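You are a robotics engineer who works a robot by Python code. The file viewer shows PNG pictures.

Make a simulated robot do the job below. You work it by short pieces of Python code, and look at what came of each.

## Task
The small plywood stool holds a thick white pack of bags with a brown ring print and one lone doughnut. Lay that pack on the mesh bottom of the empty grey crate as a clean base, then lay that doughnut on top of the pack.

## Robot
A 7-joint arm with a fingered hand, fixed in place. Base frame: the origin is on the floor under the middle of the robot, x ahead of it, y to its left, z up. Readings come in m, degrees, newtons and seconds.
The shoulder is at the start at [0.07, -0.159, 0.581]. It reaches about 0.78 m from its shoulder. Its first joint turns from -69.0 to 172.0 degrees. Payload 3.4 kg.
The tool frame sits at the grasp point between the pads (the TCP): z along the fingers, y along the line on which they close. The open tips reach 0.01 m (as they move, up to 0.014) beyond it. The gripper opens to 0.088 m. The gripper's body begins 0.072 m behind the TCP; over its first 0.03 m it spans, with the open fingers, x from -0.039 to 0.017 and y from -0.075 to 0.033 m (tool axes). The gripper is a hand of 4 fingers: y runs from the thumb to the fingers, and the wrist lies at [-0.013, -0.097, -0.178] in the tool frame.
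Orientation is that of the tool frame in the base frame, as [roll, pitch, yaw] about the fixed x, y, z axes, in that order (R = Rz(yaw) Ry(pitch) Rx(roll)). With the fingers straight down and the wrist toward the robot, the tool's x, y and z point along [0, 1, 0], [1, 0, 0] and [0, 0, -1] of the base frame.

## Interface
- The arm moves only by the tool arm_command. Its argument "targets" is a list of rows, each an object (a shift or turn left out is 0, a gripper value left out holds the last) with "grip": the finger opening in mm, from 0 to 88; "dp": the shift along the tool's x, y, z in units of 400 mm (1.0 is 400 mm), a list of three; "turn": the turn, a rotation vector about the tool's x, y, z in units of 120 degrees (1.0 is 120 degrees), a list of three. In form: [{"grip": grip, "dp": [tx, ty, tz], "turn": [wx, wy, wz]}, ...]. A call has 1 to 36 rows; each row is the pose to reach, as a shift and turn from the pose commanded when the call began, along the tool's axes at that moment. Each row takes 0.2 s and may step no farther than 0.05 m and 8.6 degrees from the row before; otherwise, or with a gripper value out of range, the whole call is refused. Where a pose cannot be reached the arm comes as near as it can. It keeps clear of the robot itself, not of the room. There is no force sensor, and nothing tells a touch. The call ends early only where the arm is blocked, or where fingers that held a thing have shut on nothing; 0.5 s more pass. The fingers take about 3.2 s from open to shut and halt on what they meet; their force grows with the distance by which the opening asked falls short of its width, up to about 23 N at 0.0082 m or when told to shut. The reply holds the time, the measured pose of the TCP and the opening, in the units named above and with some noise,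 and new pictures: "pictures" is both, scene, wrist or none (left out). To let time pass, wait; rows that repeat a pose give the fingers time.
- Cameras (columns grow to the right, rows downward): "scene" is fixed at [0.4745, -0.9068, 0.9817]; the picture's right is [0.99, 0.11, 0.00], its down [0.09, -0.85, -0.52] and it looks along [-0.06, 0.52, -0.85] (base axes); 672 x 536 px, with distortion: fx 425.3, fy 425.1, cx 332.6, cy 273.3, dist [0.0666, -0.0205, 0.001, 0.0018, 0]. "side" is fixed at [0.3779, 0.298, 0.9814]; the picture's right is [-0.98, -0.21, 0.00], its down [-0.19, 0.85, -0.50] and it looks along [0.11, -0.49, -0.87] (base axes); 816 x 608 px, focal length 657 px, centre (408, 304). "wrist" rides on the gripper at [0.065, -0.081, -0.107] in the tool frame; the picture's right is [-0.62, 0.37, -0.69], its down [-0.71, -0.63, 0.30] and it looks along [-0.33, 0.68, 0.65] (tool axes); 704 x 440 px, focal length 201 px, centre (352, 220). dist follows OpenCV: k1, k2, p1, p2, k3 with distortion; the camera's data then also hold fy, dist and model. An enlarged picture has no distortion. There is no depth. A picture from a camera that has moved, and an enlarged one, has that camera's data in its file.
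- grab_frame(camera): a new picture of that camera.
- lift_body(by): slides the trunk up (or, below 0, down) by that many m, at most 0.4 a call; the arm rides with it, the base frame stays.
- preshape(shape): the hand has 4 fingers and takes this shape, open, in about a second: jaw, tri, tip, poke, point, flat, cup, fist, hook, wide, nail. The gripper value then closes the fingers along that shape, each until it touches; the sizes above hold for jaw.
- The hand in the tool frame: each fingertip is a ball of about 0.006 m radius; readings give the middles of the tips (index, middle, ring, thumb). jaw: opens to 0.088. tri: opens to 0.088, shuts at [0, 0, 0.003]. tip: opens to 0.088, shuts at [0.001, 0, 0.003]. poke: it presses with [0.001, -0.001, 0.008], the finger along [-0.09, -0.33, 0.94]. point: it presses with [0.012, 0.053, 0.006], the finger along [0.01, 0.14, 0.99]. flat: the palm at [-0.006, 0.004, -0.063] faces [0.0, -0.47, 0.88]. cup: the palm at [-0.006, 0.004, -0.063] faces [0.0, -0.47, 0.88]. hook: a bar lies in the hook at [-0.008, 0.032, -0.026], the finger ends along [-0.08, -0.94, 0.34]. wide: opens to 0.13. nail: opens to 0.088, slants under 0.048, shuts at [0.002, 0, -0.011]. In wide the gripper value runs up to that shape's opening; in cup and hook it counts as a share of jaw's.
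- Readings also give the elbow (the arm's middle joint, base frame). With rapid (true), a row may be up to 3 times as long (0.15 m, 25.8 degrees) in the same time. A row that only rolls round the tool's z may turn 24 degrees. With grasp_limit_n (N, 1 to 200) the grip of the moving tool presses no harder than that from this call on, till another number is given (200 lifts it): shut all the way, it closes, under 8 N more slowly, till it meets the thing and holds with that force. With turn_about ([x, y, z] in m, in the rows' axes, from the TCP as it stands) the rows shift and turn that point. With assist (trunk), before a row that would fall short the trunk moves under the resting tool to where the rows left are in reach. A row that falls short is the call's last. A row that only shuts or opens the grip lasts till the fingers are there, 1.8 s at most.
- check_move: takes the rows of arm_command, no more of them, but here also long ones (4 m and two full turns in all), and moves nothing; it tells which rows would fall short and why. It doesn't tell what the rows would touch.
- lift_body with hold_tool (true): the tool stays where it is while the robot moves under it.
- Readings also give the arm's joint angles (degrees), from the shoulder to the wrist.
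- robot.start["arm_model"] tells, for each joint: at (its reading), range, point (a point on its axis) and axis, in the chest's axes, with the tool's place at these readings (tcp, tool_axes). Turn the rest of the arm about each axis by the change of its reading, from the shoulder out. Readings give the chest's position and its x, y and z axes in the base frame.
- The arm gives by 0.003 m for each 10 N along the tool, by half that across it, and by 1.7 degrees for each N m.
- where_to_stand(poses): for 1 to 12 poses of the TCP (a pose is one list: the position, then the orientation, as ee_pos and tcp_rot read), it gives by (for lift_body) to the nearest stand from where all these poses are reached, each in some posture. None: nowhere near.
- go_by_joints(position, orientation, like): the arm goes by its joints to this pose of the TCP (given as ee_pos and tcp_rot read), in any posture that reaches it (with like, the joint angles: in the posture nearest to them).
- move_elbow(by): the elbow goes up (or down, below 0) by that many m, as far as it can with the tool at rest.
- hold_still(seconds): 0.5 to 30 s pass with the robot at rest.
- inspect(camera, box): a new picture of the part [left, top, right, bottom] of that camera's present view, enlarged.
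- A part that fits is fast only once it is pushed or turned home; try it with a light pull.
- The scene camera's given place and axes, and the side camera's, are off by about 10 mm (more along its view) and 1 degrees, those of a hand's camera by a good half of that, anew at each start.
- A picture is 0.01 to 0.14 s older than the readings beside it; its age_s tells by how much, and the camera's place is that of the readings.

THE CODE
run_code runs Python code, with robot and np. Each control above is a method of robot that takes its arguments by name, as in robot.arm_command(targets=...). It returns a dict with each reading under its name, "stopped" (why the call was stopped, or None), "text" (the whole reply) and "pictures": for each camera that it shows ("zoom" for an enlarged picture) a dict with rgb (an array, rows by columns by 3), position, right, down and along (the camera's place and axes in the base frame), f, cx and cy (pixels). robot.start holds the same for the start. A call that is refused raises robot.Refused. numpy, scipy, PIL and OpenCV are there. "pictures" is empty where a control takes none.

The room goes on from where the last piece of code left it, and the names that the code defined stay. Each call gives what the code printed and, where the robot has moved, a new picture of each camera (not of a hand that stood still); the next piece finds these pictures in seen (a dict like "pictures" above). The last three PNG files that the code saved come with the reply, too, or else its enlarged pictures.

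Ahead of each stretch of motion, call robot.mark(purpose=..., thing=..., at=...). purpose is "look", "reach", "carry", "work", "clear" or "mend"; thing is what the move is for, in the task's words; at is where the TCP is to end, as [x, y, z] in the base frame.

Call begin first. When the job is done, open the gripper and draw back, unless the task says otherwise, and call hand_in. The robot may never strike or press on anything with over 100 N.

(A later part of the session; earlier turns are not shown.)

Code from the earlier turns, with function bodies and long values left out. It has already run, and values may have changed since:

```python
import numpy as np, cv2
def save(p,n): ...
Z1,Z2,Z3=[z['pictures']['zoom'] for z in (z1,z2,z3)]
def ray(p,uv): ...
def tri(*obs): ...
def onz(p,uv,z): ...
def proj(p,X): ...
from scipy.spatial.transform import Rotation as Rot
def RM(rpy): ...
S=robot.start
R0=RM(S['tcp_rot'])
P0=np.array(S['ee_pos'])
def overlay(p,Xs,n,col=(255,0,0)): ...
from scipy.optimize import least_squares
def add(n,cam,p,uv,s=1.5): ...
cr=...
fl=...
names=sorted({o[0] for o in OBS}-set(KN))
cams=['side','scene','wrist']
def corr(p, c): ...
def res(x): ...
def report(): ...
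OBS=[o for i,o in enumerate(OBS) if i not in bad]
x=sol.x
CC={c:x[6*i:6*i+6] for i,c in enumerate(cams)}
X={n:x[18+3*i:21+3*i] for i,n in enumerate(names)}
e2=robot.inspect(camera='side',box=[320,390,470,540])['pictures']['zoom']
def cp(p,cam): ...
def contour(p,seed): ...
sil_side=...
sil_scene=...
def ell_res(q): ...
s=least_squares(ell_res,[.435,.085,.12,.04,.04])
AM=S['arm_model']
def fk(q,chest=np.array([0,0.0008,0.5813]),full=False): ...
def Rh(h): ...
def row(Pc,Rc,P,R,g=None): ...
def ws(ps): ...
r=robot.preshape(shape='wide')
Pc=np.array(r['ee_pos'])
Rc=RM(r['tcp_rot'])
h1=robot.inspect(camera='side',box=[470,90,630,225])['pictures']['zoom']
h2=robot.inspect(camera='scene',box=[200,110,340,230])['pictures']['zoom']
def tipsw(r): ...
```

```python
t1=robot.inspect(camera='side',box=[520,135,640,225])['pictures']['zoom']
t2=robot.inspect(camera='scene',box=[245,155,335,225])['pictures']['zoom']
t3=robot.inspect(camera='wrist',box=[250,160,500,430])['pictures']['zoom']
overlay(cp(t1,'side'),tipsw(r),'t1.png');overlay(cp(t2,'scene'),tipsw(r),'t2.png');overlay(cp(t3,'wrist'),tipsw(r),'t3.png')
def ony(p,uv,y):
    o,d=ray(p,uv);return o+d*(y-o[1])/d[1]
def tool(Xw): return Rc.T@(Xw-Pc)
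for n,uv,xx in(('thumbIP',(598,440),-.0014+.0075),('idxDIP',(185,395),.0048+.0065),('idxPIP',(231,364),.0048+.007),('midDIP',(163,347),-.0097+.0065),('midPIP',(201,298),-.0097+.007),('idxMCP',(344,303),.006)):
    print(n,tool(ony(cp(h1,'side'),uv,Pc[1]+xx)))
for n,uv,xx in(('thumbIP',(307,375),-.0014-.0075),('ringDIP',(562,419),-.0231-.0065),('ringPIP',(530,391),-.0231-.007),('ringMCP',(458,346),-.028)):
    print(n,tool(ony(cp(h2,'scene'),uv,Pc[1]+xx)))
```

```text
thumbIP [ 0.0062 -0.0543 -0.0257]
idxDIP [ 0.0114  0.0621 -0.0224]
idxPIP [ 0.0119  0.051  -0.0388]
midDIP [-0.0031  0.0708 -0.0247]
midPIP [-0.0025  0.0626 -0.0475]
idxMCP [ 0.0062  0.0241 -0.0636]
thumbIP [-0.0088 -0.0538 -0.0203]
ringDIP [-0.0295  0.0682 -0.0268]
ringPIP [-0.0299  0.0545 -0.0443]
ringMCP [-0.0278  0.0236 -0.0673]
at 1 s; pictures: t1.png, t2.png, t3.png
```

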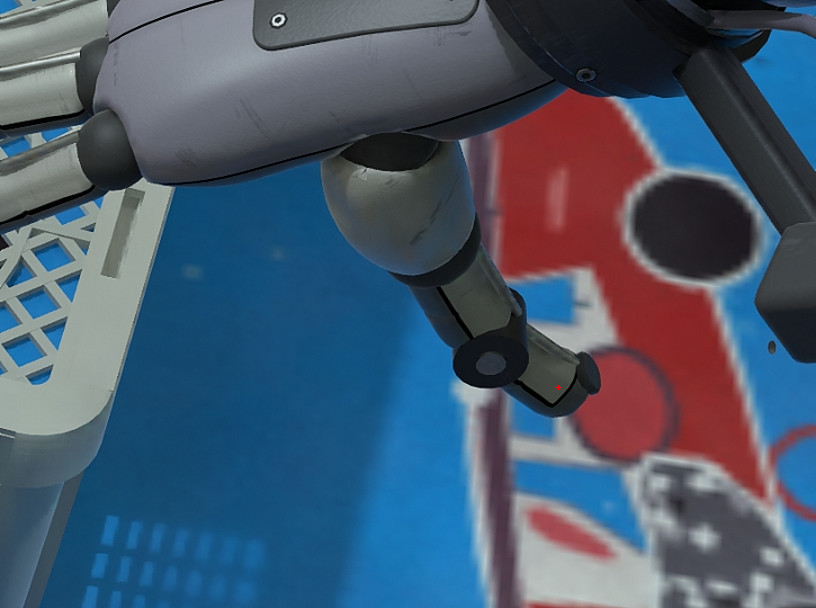

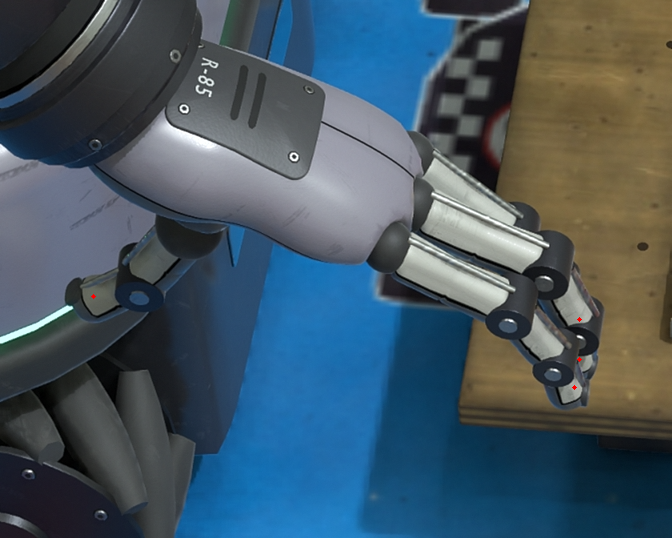

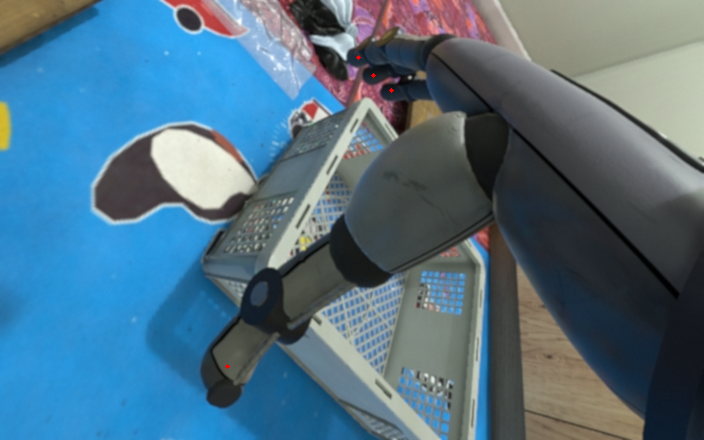

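```python
from scipy.spatial.transform import Slerp
from scipy.interpolate import CubicSpline, PchipInterpolator
def Rha(h,a):
    # heading h of tool y, tool z leaned back toward the thumb side by a
    return Rot.from_euler('z',h,degrees=True).as_matrix()@Rot.from_euler('y',a,degrees=True).as_matrix()@Rh(0)
print(Rha(0,45))
LO=np.array(AM['range'])[:,0];HI=np.array(AM['range'])[:,1]
def ik(P,R,q0,ch):
    def f(q):
        T,Rt=fk(q,np.array([0,.0008,ch]))
        return np.r_[(T-P)*1000,Rot.from_matrix(Rt.T@R).as_rotvec()*300,(q-q0)*0.02]
    s=least_squares(f,np.clip(q0,LO+.1,HI-.1),bounds=(LO,HI));return s.x,np.linalg.norm(s.fun[:6])
def wdist(P,R,ch): return np.linalg.norm(P+R@np.array([-.013,-.097,-.178])-np.array([.07,-.158,ch]))
q=np.array(r['joint angles'])
seq=[([.32,-.293,.303],0,0,.581),([.43,-.17,.35],0,22,.581),([.528,-.045,.38],0,47,.581),([.528,-.045,.18],0,47,.381),([.526,-.045,.11],0,47,.381),([.516,-.045,.11],0,47,.381),([.50,-.045,.2],0,47,.381),([.47,-.2,.28],30,47,.381),([.44,-.4,.29],60,47,.381),([.415,-.56,.27],84,47,.381),([.415,-.56,.1],84,50,.381),([.415,-.56,.03],84,50,.381)]
for P,h,a,ch in seq:
    q,e=ik(np.array(P),Rha(h,a),q,ch);print(P,h,a,q.round(0),round(e,2),round(wdist(np.array(P),Rha(h,a),ch),3),fk(q,np.array([0,0,ch]),True)[2][3].round(2))
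def rpy(R): return list(map(float,Rot.from_matrix(R).as_euler('xyz',degrees=True)))
print(ws([list(P)+rpy(Rha(h,a)) for P,h,a,ch in seq[3:]]))
# heights of the bag stacks on the floor beyond the stool
print(tri((cp(Z1,'side'),(168,390)),(cp(Z2,'scene'),(526,303))),tri((cp(Z1,'side'),(108,587)),(cp(Z2,'scene'),(535,177))),tri((cp(Z1,'side'),(174,380)),(cp(Z2,'scene'),(524,314))))
```

```text
[[ 0.      0.7071 -0.7071]
 [ 1.     -0.     -0.    ]
 [-0.     -0.7071 -0.7071]]
[0.32, -0.293, 0.303] 0 0 [131.   5. -39. 143. -47.  59.  21.] 0.0 0.235 [ 0.29 -0.2   0.75]
[0.43, -0.17, 0.35] 0 22 [146.  10.   1. 119. -30. -14.  22.] 0.02 0.339 [ 0.25 -0.21  0.8 ]
[0.528, -0.045, 0.38] 0 47 [117.  -3.  18.  56. -13. -72.  17.] 0.03 0.532 [ 0.33 -0.14  0.68]
[0.528, -0.045, 0.18] 0 47 [117.  -3.  18.  56. -13. -72.  17.] 0.0 0.532 [ 0.33 -0.14  0.48]
[0.526, -0.045, 0.11] 0 47 [108.  -3.  17.  54. -14. -66.  17.] 0.0 0.535 [ 0.34 -0.13  0.44]
[0.516, -0.045, 0.11] 0 47 [111.  -3.  17.  59. -14. -63.  18.] 0.0 0.526 [ 0.34 -0.14  0.45]
[0.5, -0.045, 0.2] 0 47 [125.  -1.  19.  69. -13. -68.  19.] 0.0 0.504 [ 0.31 -0.14  0.52]
[0.47, -0.2, 0.28] 30 47 [141.  16.  15.  81. -27. -74. -16.] 0.0 0.471 [ 0.26 -0.23  0.57]
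[0.44, -0.4, 0.29] 60 47 [151.  37.   3.  83. -45. -74. -59.] 0.01 0.467 [ 0.2  -0.32  0.56]
[0.415, -0.56, 0.27] 84 47 [ 153.   53.   -3.   68.  -56.  -73. -101.] 0.01 0.505 [ 0.17 -0.38  0.52]
[0.415, -0.56, 0.1] 84 50 [127.  55.   2.  70. -58. -49. -93.] 0.0 0.501 [ 0.21 -0.39  0.45]
[0.415, -0.56, 0.03] 84 50 [108.  54.   9.  62. -53. -42. -95.] 0.01 0.518 [ 0.24 -0.38  0.41]
by: -0.2
(array([0.5556, 0.0593, 0.0103]), [0.0002, 0.0002]) (array([0.5584, 0.1713, 0.008 ]), [0.0007, 0.0007]) (array([0.5545, 0.0523, 0.0079]), [0.0001, 0.0001])
at 1 s; pictures: scene, wrist, side
```

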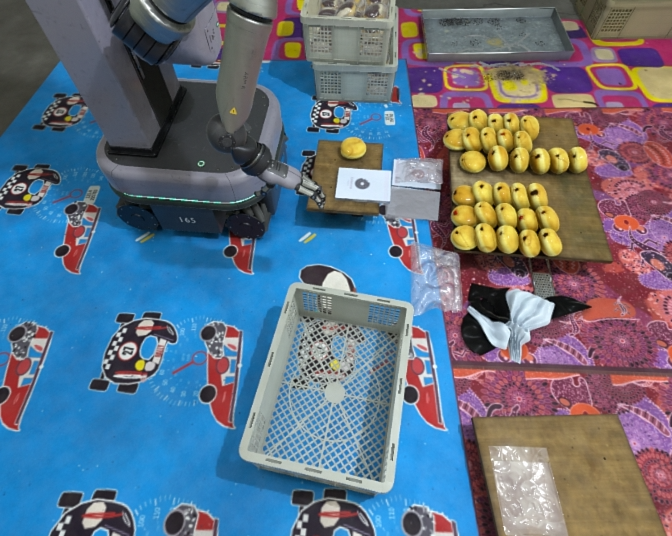

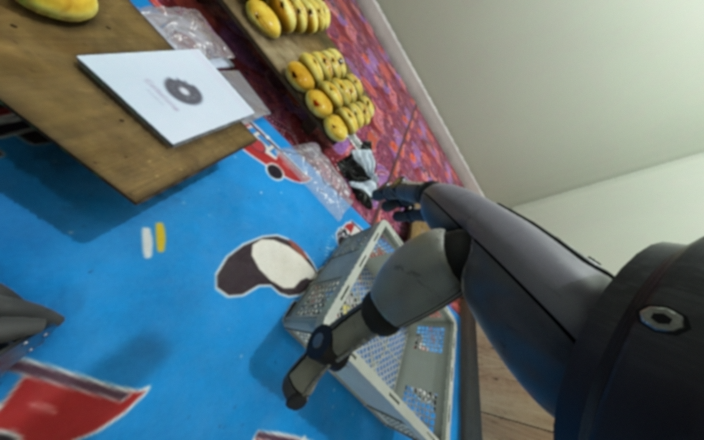

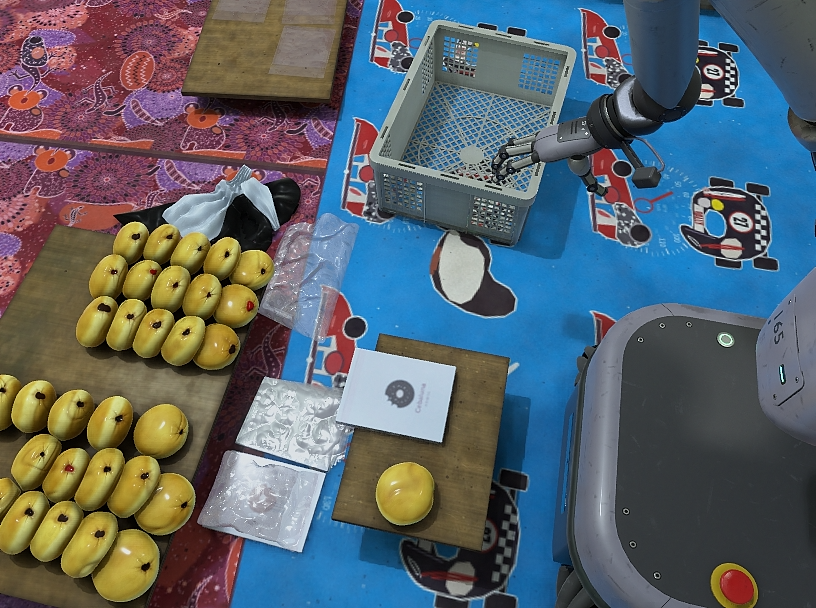

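```python
ST={'P':np.array([0.3194,-0.2930,0.3034]),'h':0.,'a':0.,'g':127.}
def plan(way,n,ease=True):
    # way: list of (P,h,a,g); smooth spline from the commanded state, n rows
    K=np.array([np.r_[ST['P'],ST['h'],ST['a'],ST['g']]]+[np.r_[w[0],w[1],w[2],w[3]] for w in way])
    d=np.diff(K,axis=0);L=np.sqrt((d[:,:3]**2).sum(1)+((d[:,3:5]*0.004)**2).sum(1)+(d[:,5]*0.0005)**2)
    s=np.r_[0,np.cumsum(L)]/L.sum()
    f=PchipInterpolator(s,K,axis=0)
    t=np.arange(1,n+1)/n
    if ease: t=0.35*t+0.65*(0.5-0.5*np.cos(np.pi*t))
    return f(t)
def rows_of(T):
    Rc=Rha(ST['h'],ST['a']);return [row(ST['P'],Rc,k[:3],Rha(k[3],k[4]),k[5]) for k in T]
def steps(T):
    K=np.vstack([np.r_[ST['P'],ST['h'],ST['a'],ST['g']],T]);d=np.diff(K,axis=0)
    return np.linalg.norm(d[:,:3],axis=1).max(),np.hypot(d[:,3],d[:,4]).max()
def go(T,check=True,**kw):
    rows=rows_of(T);print('max step',steps(T))
    if check:
        c=robot.check_move(targets=rows)['text']
        if 'would fall short: row' in c: print(c);raise RuntimeError('short')
    r=robot.arm_command(targets=rows,**kw)
    k=T[-1];ST.update(P=k[:3].copy(),h=k[3],a=k[4],g=k[5]);print(r['text']);return r
robot.mark(purpose='reach',thing='white pack of bags',at=[0.516,-0.045,0.11])
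T=plan([([.524,-.045,.37],0,47,70)],14)
r=go(T)
if not r['stopped']:
    r=robot.lift_body(by=-0.2);print(r['text']);ST['P']=ST['P']+[0,0,-.2]
```

```text
max step (np.float64(0.03195286635938153), np.float64(4.574007266182708))
clock: 5.1
ee_pos: [0.5209, -0.0454, 0.3712]
tcp_rot: [-133.1, -0.1, 89.8]
grip_width: 0.0688
shape: wide
fingertips: [[0.0047, 0.0413, 0.0029], [-0.0095, 0.0416, 0.003], [-0.0228, 0.0423, 0.0001], [0.0006, -0.0413, 0.0015]]
joint angles: [113.0, 6.6, 35.4, 59.5, -34.2, -73.4, 27.2]
elbow: [0.3374, -0.174, 0.6703]
joints allow a turn about the tool's z of: [50.0, -70.0]
trunk travel left (down, up): [-0.204, 0.636]
chest position: [0.0005, 0.0011, 0.5813]
chest axes: [[1.0, 0.0, -0.001], [0.0, 1.0, 0.0007], [0.001, -0.0007, 1.0]]
clock: 7.9
ee_pos: [0.5223, -0.0453, 0.1721]
tcp_rot: [-133.1, 0.0, 90.0]
grip_width: 0.0689
shape: wide
fingertips: [[0.0047, 0.0413, 0.0029], [-0.0095, 0.0416, 0.003], [-0.0226, 0.0408, -0.0002], [0.0006, -0.0413, 0.0015]]
joint angles: [112.6, 7.1, 36.6, 59.2, -35.4, -74.0, 27.6]
elbow: [0.3366, -0.1776, 0.4674]
trunk travel left (down, up): [-0.004, 0.836]
chest position: [0.0012, -0.0001, 0.3819]
chest axes: [[1.0, 0.0, -0.0011], [0.0, 1.0, 0.0007], [0.0011, -0.0007, 1.0]]
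at 8 s; pictures: scene, wrist, side
```

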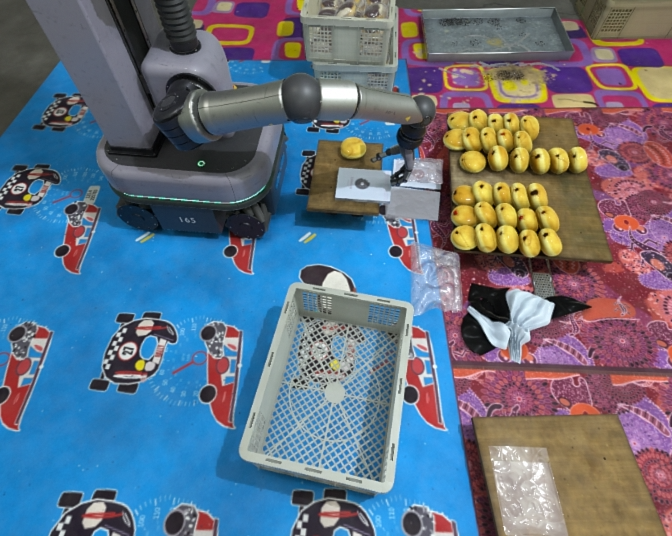

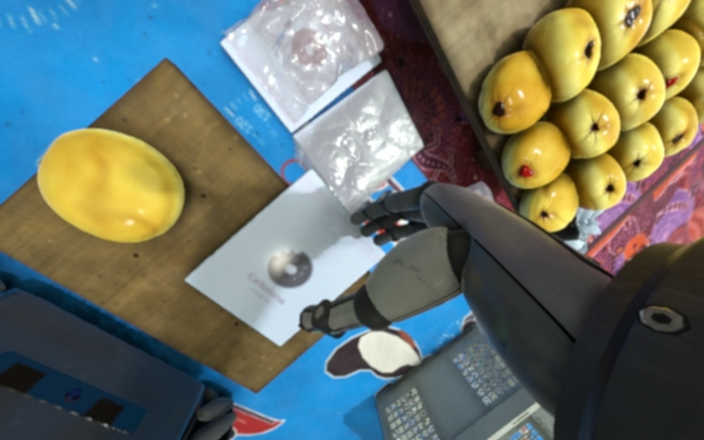

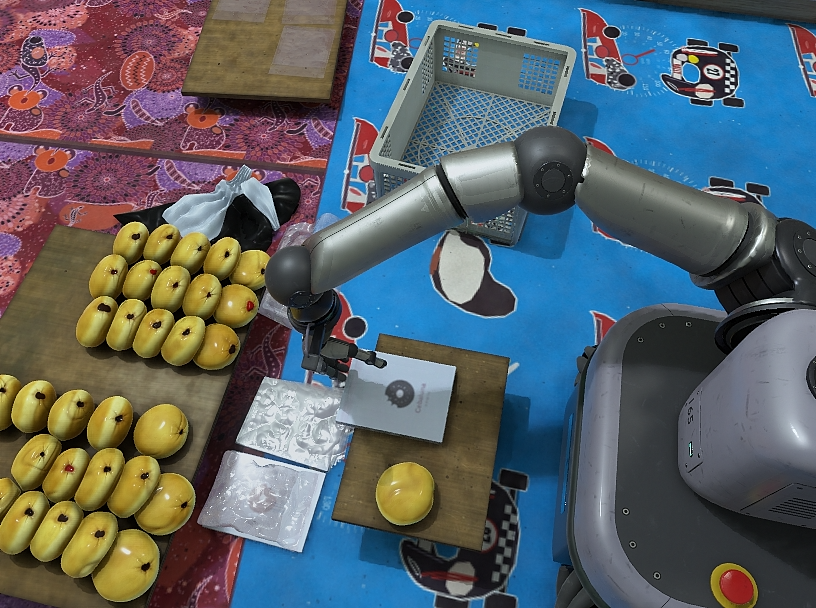

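```python
def zoom(cam,box): return robot.inspect(camera=cam,box=box)['pictures']['zoom']
g1=zoom('side',[285,315,430,440]);g2=zoom('scene',[335,135,435,220]);g3=zoom('wrist',[160,140,440,400])
ref=[X[n] for n in 'A B C D s_f+ s_f- s_n- ring'.split()]+[np.array([.5162,.0097,.1018]),np.array([.5165,-.1044,.1018])]
for p,c,n in((g1,'side','g1.png'),(g2,'scene','g2.png'),(g3,'wrist','g3.png')): overlay(cp(p,c),tipsw(r)+ref,n)
print(np.array(tipsw(r)))
```

```text
[[ 0.5484 -0.0406  0.14  ]
 [ 0.5485 -0.0548  0.1397]
 [ 0.5503 -0.0679  0.1424]
 [ 0.493  -0.0447  0.2012]]
at 8 s; pictures: g1.png, g2.png, g3.png
```

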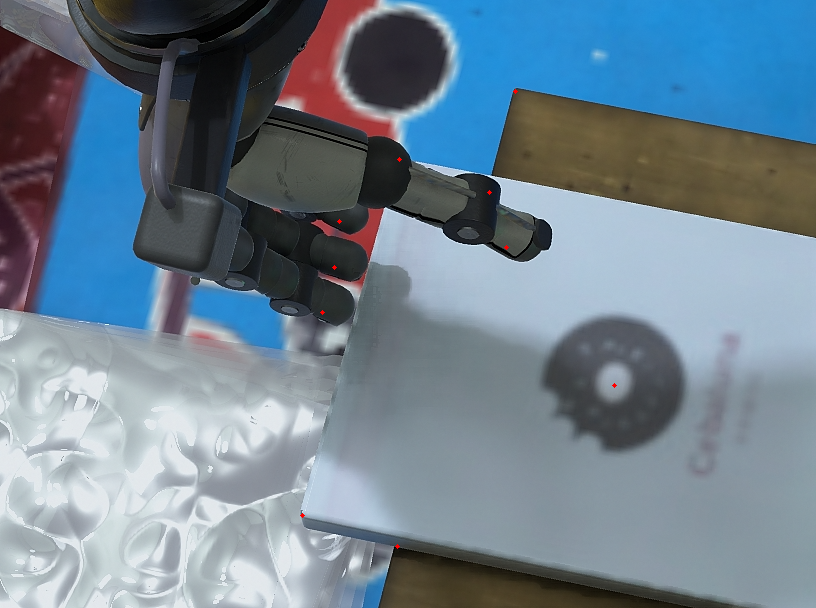

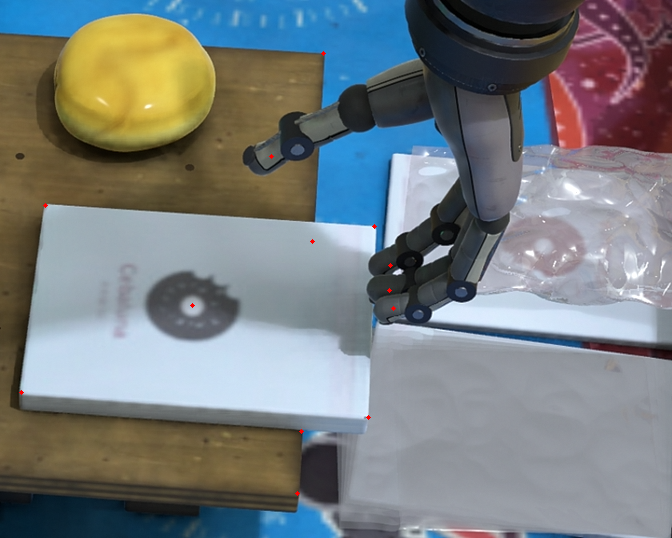

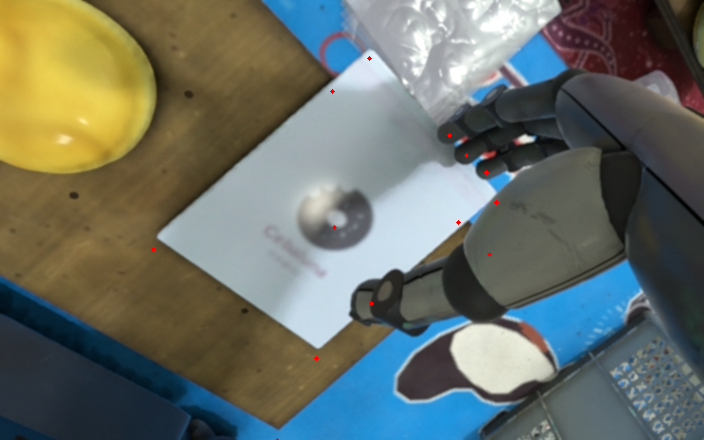

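```python
# stations: hand pose errors per station
STN={0:(P0,R0,S['fingertips']),1:(np.array(r['ee_pos']),RM(r['tcp_rot']),r['fingertips'])}
TIP={'index':0,'middle':1,'ringf':2,'thumb':3}
OB=[o+(0,) for o in OBS]
def add2(n,cam,p,uv,s,st): OB.append((n,cam,p,np.array(uv,float),s,st))
for n,a_,b_,c_ in(('index',(333,303),(382,265),(449,133)),('middle',(345,259),(381,289),(465,153)),('ringf',(347,213),(387,309),(486,168)),('thumb',(521,237),(261,159),(368,303))):
    add2(n,'side',g1,a_,2.5,1);add2(n,'scene',g2,b_,2,1);add2(n,'wrist',g3,c_,2 if n!='thumb' else 4,1)
for n,uv in {'A':(158,237),'B':(317,348),'D':(371,48),'ring':(336,217),'nail1':(244.5,311),'nail2':(73,195),'s_n-':(276,428)}.items(): add2(n,'wrist',g3,uv,1.2,1)
def model(x):
    C={c:x[6*i:6*i+6] for i,c in enumerate(cams)}
    X={n:x[18+3*i:21+3*i] for i,n in enumerate(names)}
    k=18+3*len(names);return C,X,x[k:k+4],{s:x[k+4+6*s:k+10+6*s] for s in STN}
def res2(x,verbose=False):
    C,X,(zs,zp,zr,zf),E=model(x);r=[]
    for n,cam,p,uv,s,st in OB:
        Ps,Rs,tp=STN[st];dR=Rot.from_rotvec(E[st][3:]).as_matrix();q=corr(p,C[cam])
        if cam=='wrist':
            q['position']=Ps+E[st][:3]+dR@(q['position']-Ps)
            for k in('right','down','along'): q[k]=dR@q[k]
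        Xn=Ps+E[st][:3]+dR@Rs@np.array(tp[TIP[n]]) if n in TIP else X[n]
        e=proj(q,Xn)-uv;r+=list(e/s)
        if verbose and np.abs(e/s).max()>1.5: print(n,cam,st,e)
    for c in cams:
        k=0.6 if c=='wrist' else 1
        r+=list(C[c][:3]/(np.array([.007,.007,.012])*k))+list(C[c][3:]/np.radians(.7*k))
    for s in STN: r+=list(E[s][:3]/.002)+list(E[s][3:]/np.radians(.4))
    for n in names:
        if n in fl: r.append((X[n][2]-zf)/0.0005)
        if n.startswith('s_') or n.startswith('nail'): r.append((X[n][2]-zs)/0.0005)
        if n in('A','B','C','D','ring'): r.append((X[n][2]-zp)/0.0005)
        if n in cr and n!='disc': r.append((X[n][2]-zr)/0.0005)
    r.append((zf-0.002)/0.003)
    return np.array(r)
sol2=least_squares(res2,np.r_[x,np.zeros(12)],loss='soft_l1');res2(sol2.x,True)
CC,X,zz,E=model(sol2.x)
for c in cams: print(c,CC[c][:3],np.degrees(CC[c][3:]))
for n in 'A B C D disc s_f+ s_f- py2 m2 mx2 px2'.split(): print(n,X[n])
print(zz)
for s in E: print(s,E[s][:3],np.degrees(E[s][3:]))
P1,R1,_=STN[1]
def tl(p,uv,xx): return R1.T@(ony(p,uv,P1[1]+E[1][1]+xx)-P1-E[1][:3])
print('ringDIP',tl(cp(g2,'scene'),(418,314),-.029),'ringPIP',tl(cp(g2,'scene'),(460,292),-.031),'midDIP',tl(cp(g2,'scene'),(418,283),-.0095),'idxDIP',tl(cp(g2,'scene'),(409,262),-.0015),'idxPIP',tl(cp(g2,'scene'),(446,234),-.002),'thIP',tl(cp(g2,'scene'),(297,149),-.007))
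```

```text
side [-0.0055 -0.0018  0.0026] [-0.0349  0.3313  0.4076]
scene [ 0.0055 -0.0088 -0.0037] [ 0.651  -0.2638  0.5394]
wrist [ 0.0006 -0.0014  0.0072] [-0.106  -0.0058  0.1026]
A [0.3956 0.0105 0.1119]
B [ 0.3958 -0.1034  0.1119]
C [ 0.5455 -0.1035  0.1118]
D [0.5452 0.0115 0.1117]
disc [ 0.4441 -0.6078  0.0068]
s_f+ [0.5178 0.137  0.1004]
s_f- [ 0.518  -0.1389  0.1005]
py2 [ 0.464  -0.4241  0.145 ]
m2 [ 0.4251 -0.7909  0.145 ]
mx2 [ 0.3105 -0.5931  0.145 ]
px2 [ 0.5786 -0.6222  0.145 ]
[0.1005 0.1119 0.145  0.0021]
0 [ 0.0005  0.001  -0.0011] [ 0.0547 -0.3783 -0.0103]
1 [-0.0015 -0.0015  0.0006] [ 0.0168 -0.093   0.1961]
ringDIP [-0.029   0.0468 -0.0131] ringPIP [-0.031   0.0454 -0.0357] midDIP [-0.0095  0.0477 -0.0119] idxDIP [-0.0015  0.0417 -0.0113] idxPIP [-0.002   0.0378 -0.0335] thIP [-0.007  -0.0411 -0.0165]
at 8 s; pictures: none, as the robot has not moved
```

```python
robot.mark(purpose='reach',thing='white pack of bags',at=[0.52,-0.042,0.108])
T=plan([([.532,-.0435,.147],0,45,70),([.532,-.0425,.119],0,45.5,68),([.5215,-.042,.1065],0,49,42)],12)
print(T)
r=go(T)
def looks(r,boxes,ref=[]):
    out=[]
    for (c,b),n in zip(boxes,('g1.png','g2.png','g3.png')):
        p=cp(zoom(c,b),c);overlay(p,tipsw(r)+ref,n);out.append(p)
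    print(np.array(tipsw(r)));return out
G=looks(r,[('side',[285,325,430,450]),('scene',[335,145,435,230]),('wrist',[220,130,460,380])])
```

```text
[[ 0.5255 -0.0448  0.1673  0.     46.6144 70.    ]
 [ 0.5276 -0.0445  0.1631  0.     46.0658 70.    ]
 [ 0.53   -0.0441  0.1574  0.     45.4738 70.    ]
 [ 0.5318 -0.0437  0.1504  0.     45.0546 70.    ]
 [ 0.532  -0.0433  0.1421  0.     45.0173 69.9358]
 [ 0.532  -0.0429  0.1323  0.     45.1325 69.4951]
 [ 0.532  -0.0426  0.1232  0.     45.3394 68.6683]
 [ 0.5318 -0.0424  0.117   0.     45.6572 67.0862]
 [ 0.5295 -0.0422  0.1125  0.     46.4639 61.2762]
 [ 0.5263 -0.0421  0.1093  0.     47.4796 53.5803]
 [ 0.5235 -0.042   0.1075  0.     48.3812 46.7025]
 [ 0.5215 -0.042   0.1065  0.     49.     42.    ]]
max step (np.float64(0.009825734255292902), np.float64(1.0157393515746094))
clock: 10.9
ee_pos: [0.5189, -0.0423, 0.1064]
tcp_rot: [-131.0, 0.1, 90.2]
grip_width: 0.039
shape: wide
fingertips: [[0.0044, 0.0238, 0.0025], [-0.0088, 0.026, 0.0028], [-0.0224, 0.028, 0.0001], [-0.0001, -0.0245, 0.0021]]
joint angles: [103.6, 4.3, 34.7, 53.6, -35.1, -70.9, 25.9]
elbow: [0.3475, -0.1657, 0.4223]
joints allow a turn about the tool's z of: [40.0, -60.0]
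trunk travel left (down, up): [-0.004, 0.836]
chest position: [0.0012, -0.0001, 0.382]
chest axes: [[1.0, 0.0, -0.0011], [0.0, 1.0, 0.0007], [0.0011, -0.0007, 1.0]]
[[ 0.5326 -0.0379  0.0868]
 [ 0.5339 -0.0511  0.085 ]
 [ 0.5373 -0.0647  0.0852]
 [ 0.5012 -0.0424  0.1235]]
at 11 s; pictures: scene, wrist, side, g1.png, g2.png, g3.png
```

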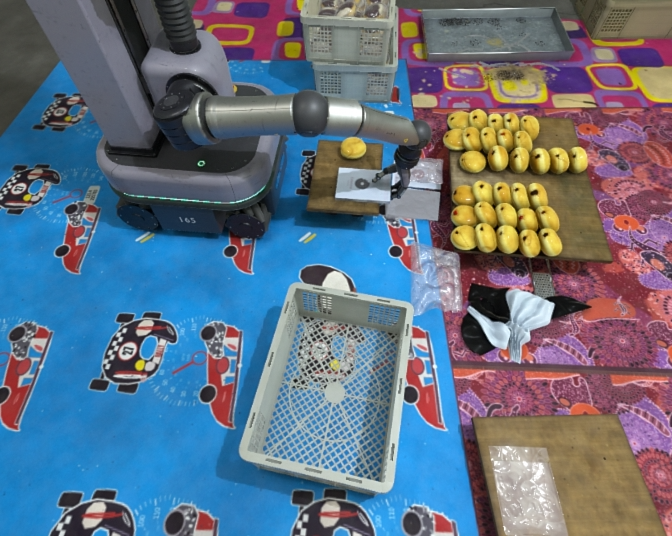

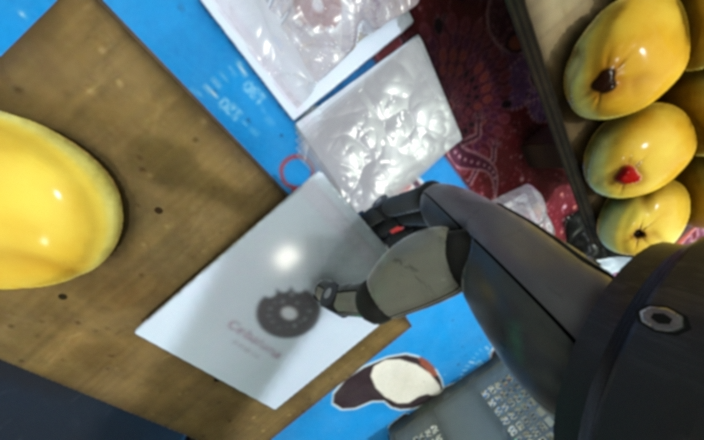

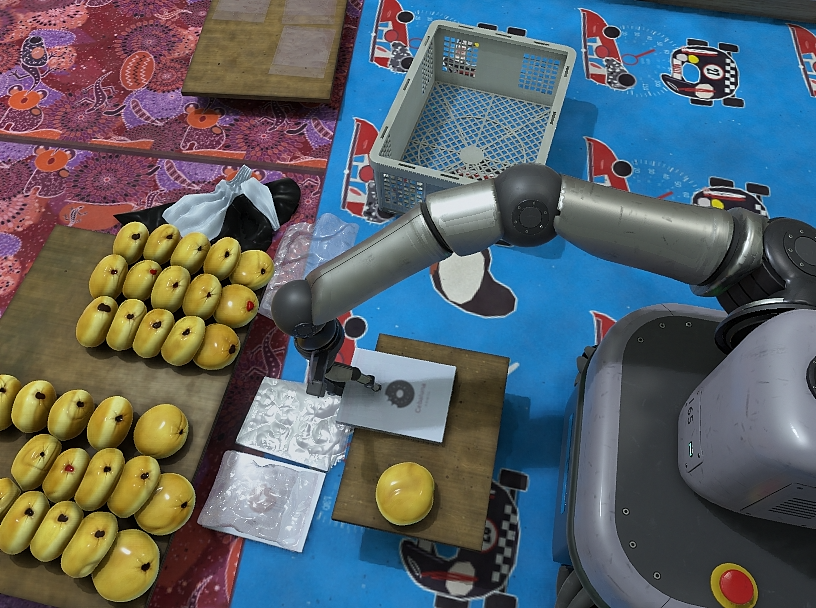

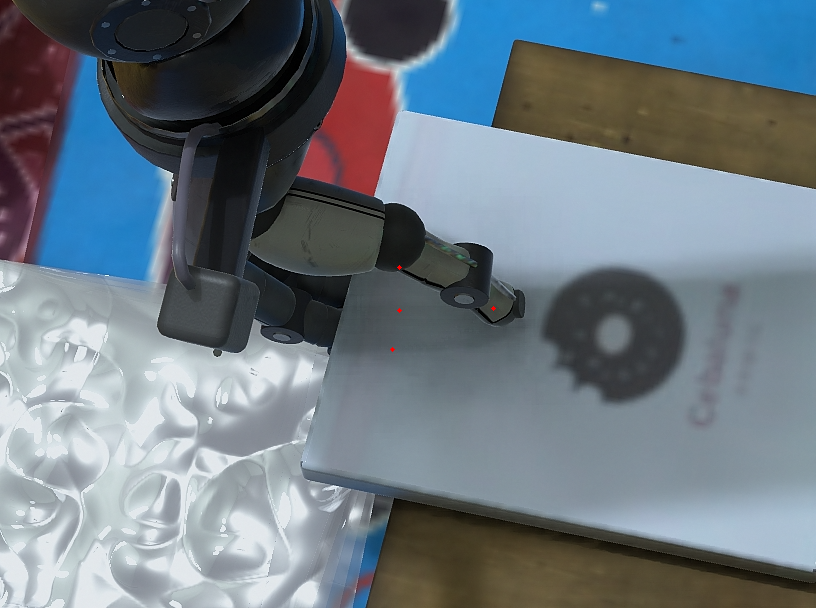

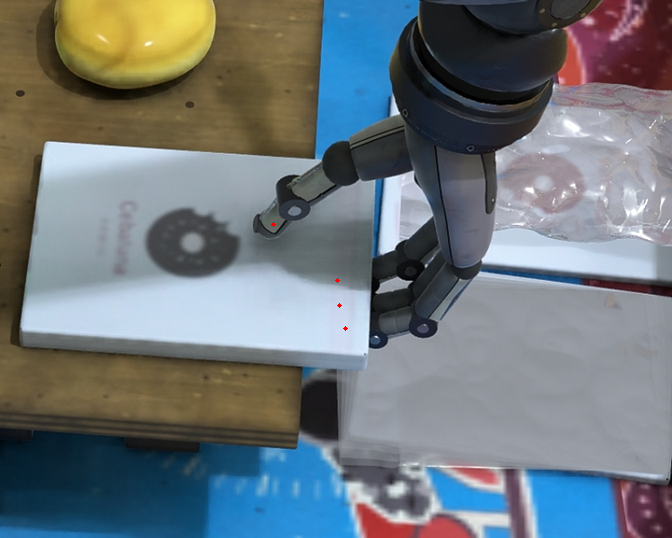

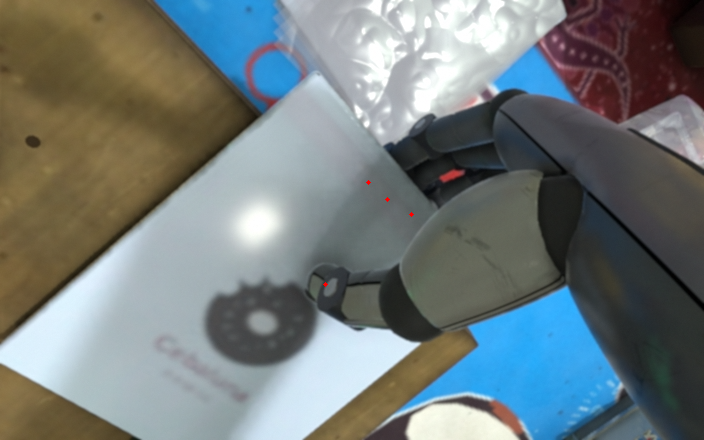

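```python
robot.mark(purpose='reach',thing='white pack of bags',at=[0.52,-0.042,0.110])
T=np.array([[.5215,-.042,.1085,0,49,0],[.5215,-.042,.110,0,49,0],[.5215,-.042,.110,0,49,0]])
r=go(T,grasp_limit_n=16)
G=looks(r,[('side',[285,325,470,460]),('scene',[325,145,435,230]),('wrist',[110,130,460,430])])
```

```text
max step (np.float64(0.0020000000000000018), np.float64(0.0))
clock: 12.2
ee_pos: [0.521, -0.0437, 0.1112]
tcp_rot: [-131.2, 0.1, 90.0]
grip_width: 0.0189
shape: wide
fingertips: [[0.005, 0.0219, 0.0036], [-0.0087, 0.0137, 0.0032], [-0.0236, 0.018, -0.0001], [-0.0001, -0.0151, 0.0036]]
joint angles: [104.1, 4.5, 34.7, 53.8, -35.0, -71.1, 25.8]
elbow: [0.3481, -0.1614, 0.4268]
joints allow a turn about the tool's z of: [50.0, -60.0]
trunk travel left (down, up): [-0.004, 0.836]
chest position: [0.0012, -0.0001, 0.382]
chest axes: [[1.0, 0.0, -0.0012], [0.0, 1.0, 0.0007], [0.0012, -0.0007, 1.0]]
[[ 0.5327 -0.0387  0.0923]
 [ 0.5276 -0.0524  0.0988]
 [ 0.5329 -0.0673  0.0978]
 [ 0.5083 -0.0438  0.1202]]
at 12 s; pictures: scene, wrist, side, g1.png, g2.png, g3.png
```

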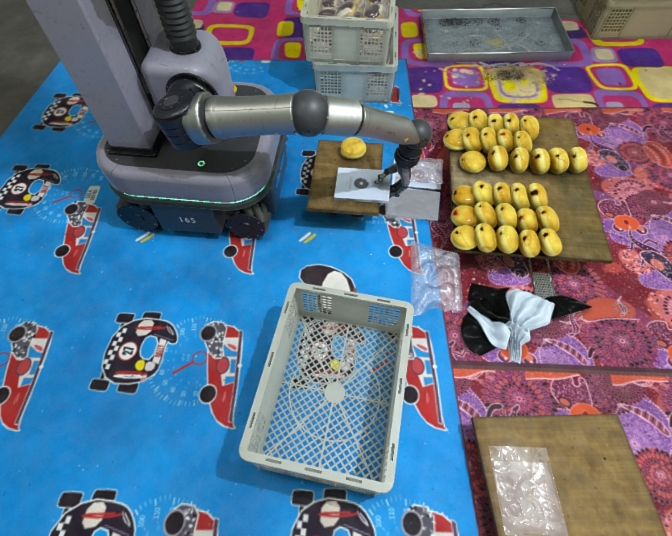

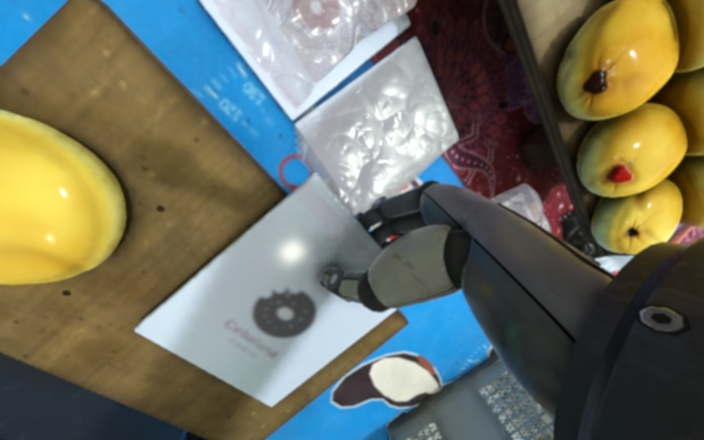

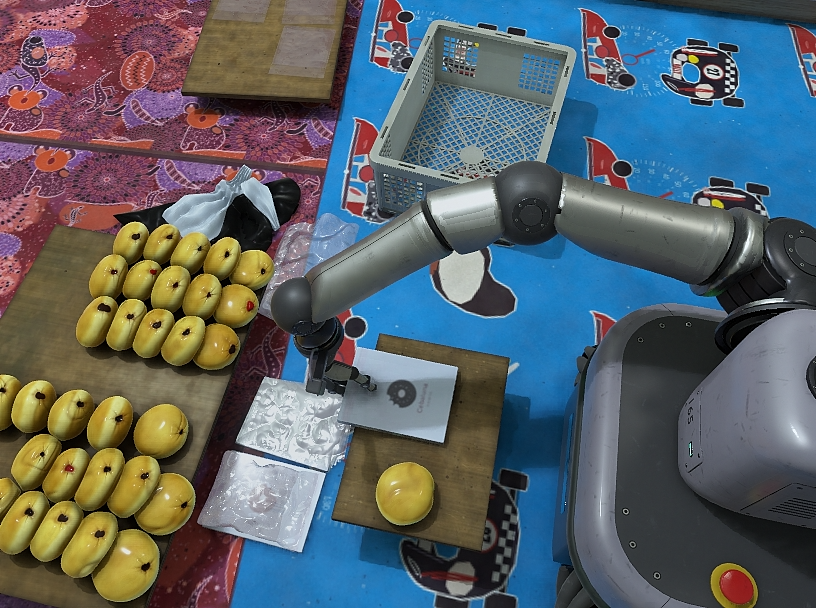

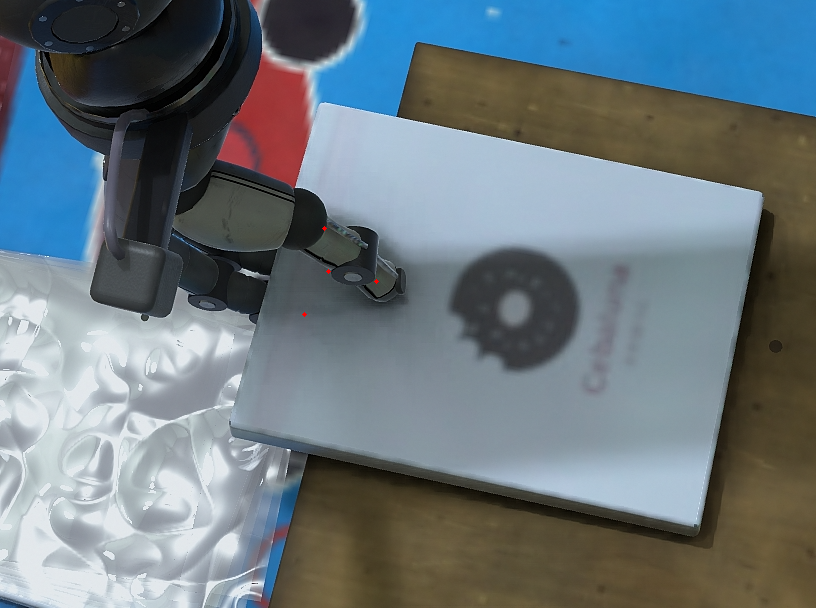

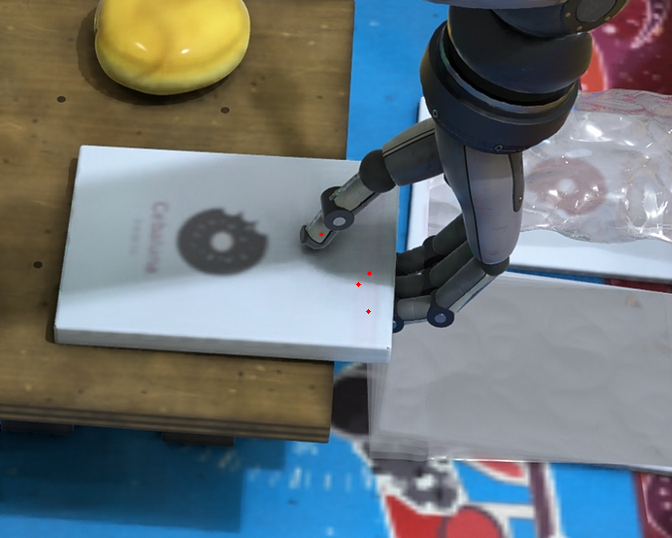

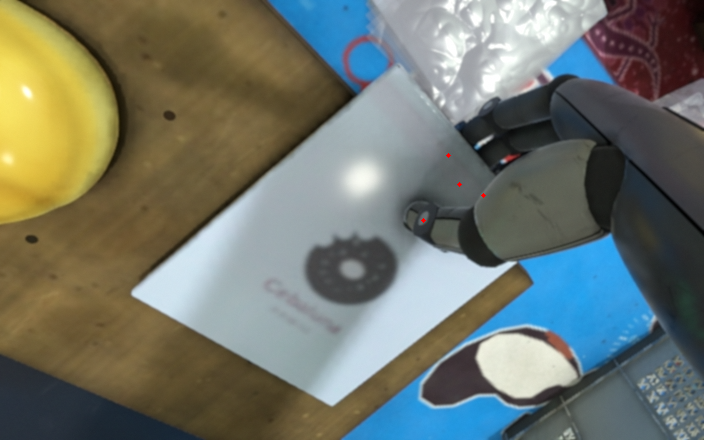

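```python
robot.mark(purpose='carry',thing='white pack of bags',at=[0.505,-0.042,0.163])
T=plan([([.5175,-.042,.132],0,49,0),([.5055,-.042,.163],0,49,0)],8)
r=go(T)
G=looks(r,[('side',[285,310,480,460]),('scene',[325,135,435,225]),('wrist',[150,130,460,430])])
```

```text
max step (np.float64(0.00931072464245173), np.float64(0.0))
clock: 14.2
ee_pos: [0.5034, -0.0439, 0.1635]
tcp_rot: [-131.2, 0.1, 90.0]
grip_width: 0.0133
shape: wide
fingertips: [[0.0048, 0.0134, 0.0017], [-0.0097, 0.0115, 0.0023], [-0.0228, 0.0127, -0.0016], [0.0018, -0.0073, 0.0015]]
joint angles: [113.4, 8.1, 36.7, 64.1, -35.6, -72.7, 29.5]
elbow: [0.3348, -0.1809, 0.4692]
joints allow a turn about the tool's z of: [60.0, -80.0]
trunk travel left (down, up): [-0.004, 0.836]
chest position: [0.0012, -0.0001, 0.382]
chest axes: [[1.0, 0.0, -0.0011], [0.0, 1.0, 0.0008], [0.0011, -0.0008, 1.0]]
[[ 0.5109 -0.0391  0.1523]
 [ 0.5092 -0.0536  0.1533]
 [ 0.513  -0.0667  0.155 ]
 [ 0.4975 -0.0421  0.168 ]]
at 14 s; pictures: scene, wrist, side, g1.png, g2.png, g3.png
```

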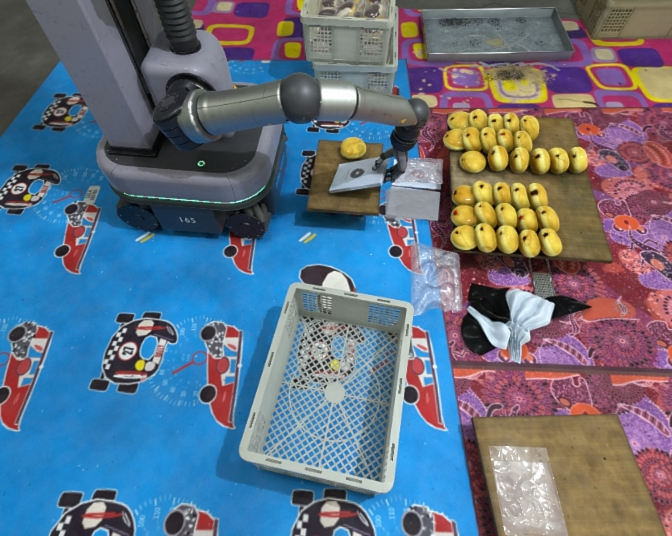

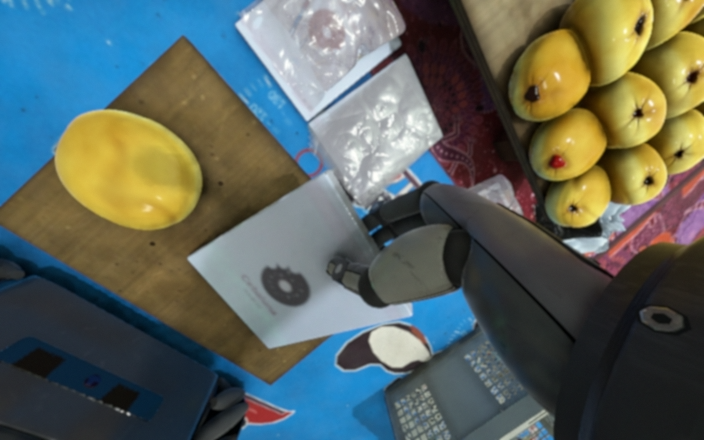

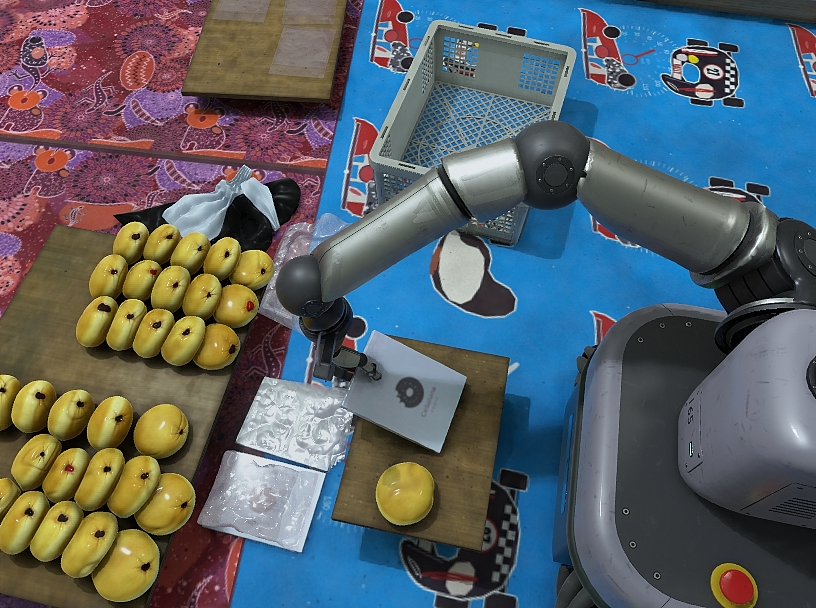

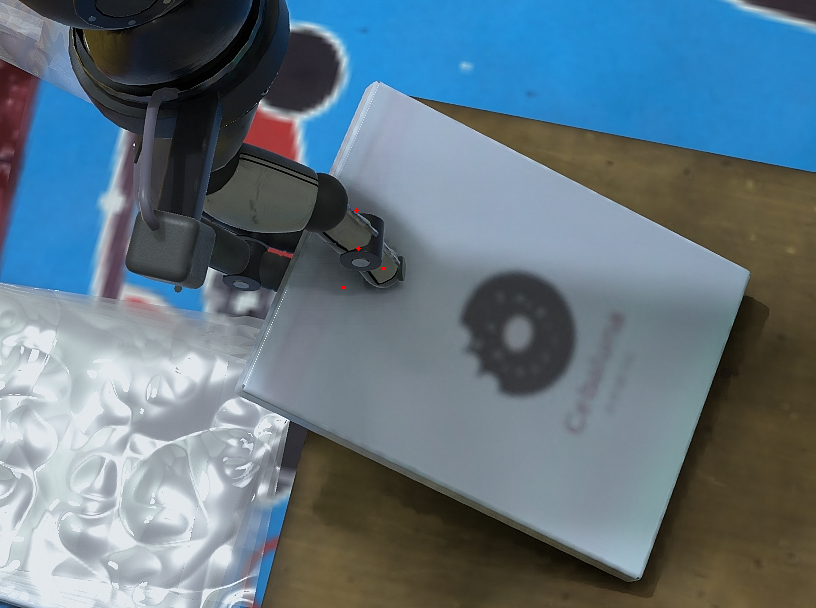

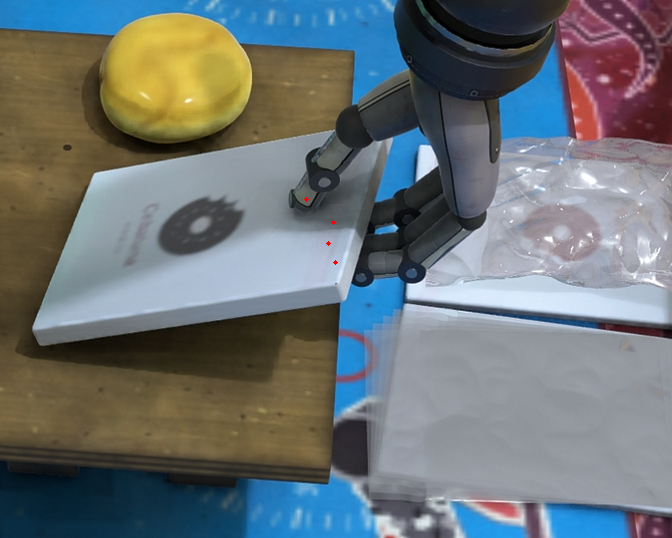

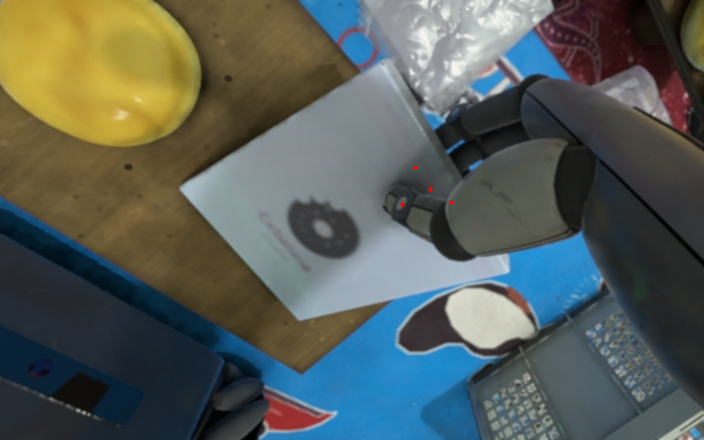

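```python
PK={'A':[-.075,.0572,.006],'B':[-.075,-.0572,.006],'C':[.075,-.0572,.006],'D':[.075,.0572,.006],'ring':[-.0042,0.0005,.006]}
for k in 'ABCD': PK[k.lower()]=PK[k][:2]+[-.006]
def fitpack(obs,x0):
    def f(q):
        Rm=RM(q[3:]);return np.concatenate([(proj(p,q[:3]+Rm@np.array(PK[n]))-np.array(uv))*w for p,d,w in obs for n,uv in d.items()])
    s=least_squares(f,x0,loss='soft_l1',f_scale=2);print('pack',s.x,'res',np.abs(s.fun).max().round(1));return s.x
def packinfo(q,r,e=np.array([-.0015,-.0015,.0006])):
    Rm=RM(q[3:]);print('tips in pack',np.array([Rm.T@(t+e-q[:3]) for t in tipsw(r)]))
    print('bottom corners',{k:q[:3]+Rm@np.array(PK[k]) for k in 'abcd'})
    Rt=RM(r['tcp_rot']);pt=Rt.T@(q[:3]-e-np.array(r['ee_pos']));Rr=Rt.T@Rm;print('in tool',pt,Rr);return pt,Rr
qp=fitpack([(G[0],{'A':(639,578),'B':(750,272),'C':(379,82),'D':(243,388),'ring':(518,331)},1),(G[1],{'A':(93,174),'B':(33,327),'C':(337,286),'D':(381,125),'ring':(201,225)},1)],[.46,-.045,.13,0,-20,0])
packinfo(qp,r);
```

```text
pack [  0.4568  -0.0403   0.1393  -5.2708 -23.2494  -7.1495] res 6.0
tips in pack [[ 0.0534  0.007  -0.0076]
 [ 0.0539 -0.0076 -0.008 ]
 [ 0.0594 -0.0201 -0.0097]
 [ 0.0476  0.0006  0.0115]]
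bottom corners {'a': array([0.3999, 0.0237, 0.0994]), 'b': array([ 0.3816, -0.0888,  0.1091]), 'c': array([ 0.5183, -0.106 ,  0.1683]), 'd': array([0.5366, 0.0065, 0.1586])}
in tool [ 0.0051 -0.0111  0.0502] [[-0.115   0.9837  0.1385]
 [ 0.3036  0.1675 -0.9379]
 [-0.9458 -0.0659 -0.318 ]]
at 14 s; pictures: none, as the robot has not moved
```

```python
robot.mark(purpose='carry',thing='white pack of bags',at=[0.492,-0.046,0.22])
T=plan([([.493,-.046,.22],0,49,0)],7)
r=go(T)
G=looks(r,[('side',[285,300,480,460]),('scene',[325,125,435,215]),('wrist',[150,130,460,430])])
```

```text
max step (np.float64(0.011384694814306243), np.float64(0.0))
clock: 16.2
ee_pos: [0.4916, -0.047, 0.2203]
tcp_rot: [-130.9, 0.2, 90.1]
grip_width: 0.0089
shape: wide
fingertips: [[0.0037, 0.0119, 0.0019], [-0.0102, 0.0095, 0.003], [-0.023, 0.008, -0.001], [0.0003, -0.0083, 0.0014]]
joint angles: [121.8, 10.4, 37.1, 69.7, -33.5, -76.7, 30.5]
elbow: [0.3198, -0.1931, 0.5097]
joints allow a turn about the tool's z of: [70.0, -90.0]
trunk travel left (down, up): [-0.004, 0.836]
chest position: [0.0012, -0.0001, 0.382]
chest axes: [[1.0, 0.0, -0.0012], [0.0, 1.0, 0.0008], [0.0012, -0.0008, 1.0]]
[[ 0.4979 -0.0433  0.21  ]
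 [ 0.4956 -0.0572  0.2112]
 [ 0.4976 -0.07    0.215 ]
 [ 0.4851 -0.0467  0.2257]]
at 16 s; pictures: scene, wrist, side, g1.png, g2.png, g3.png
```

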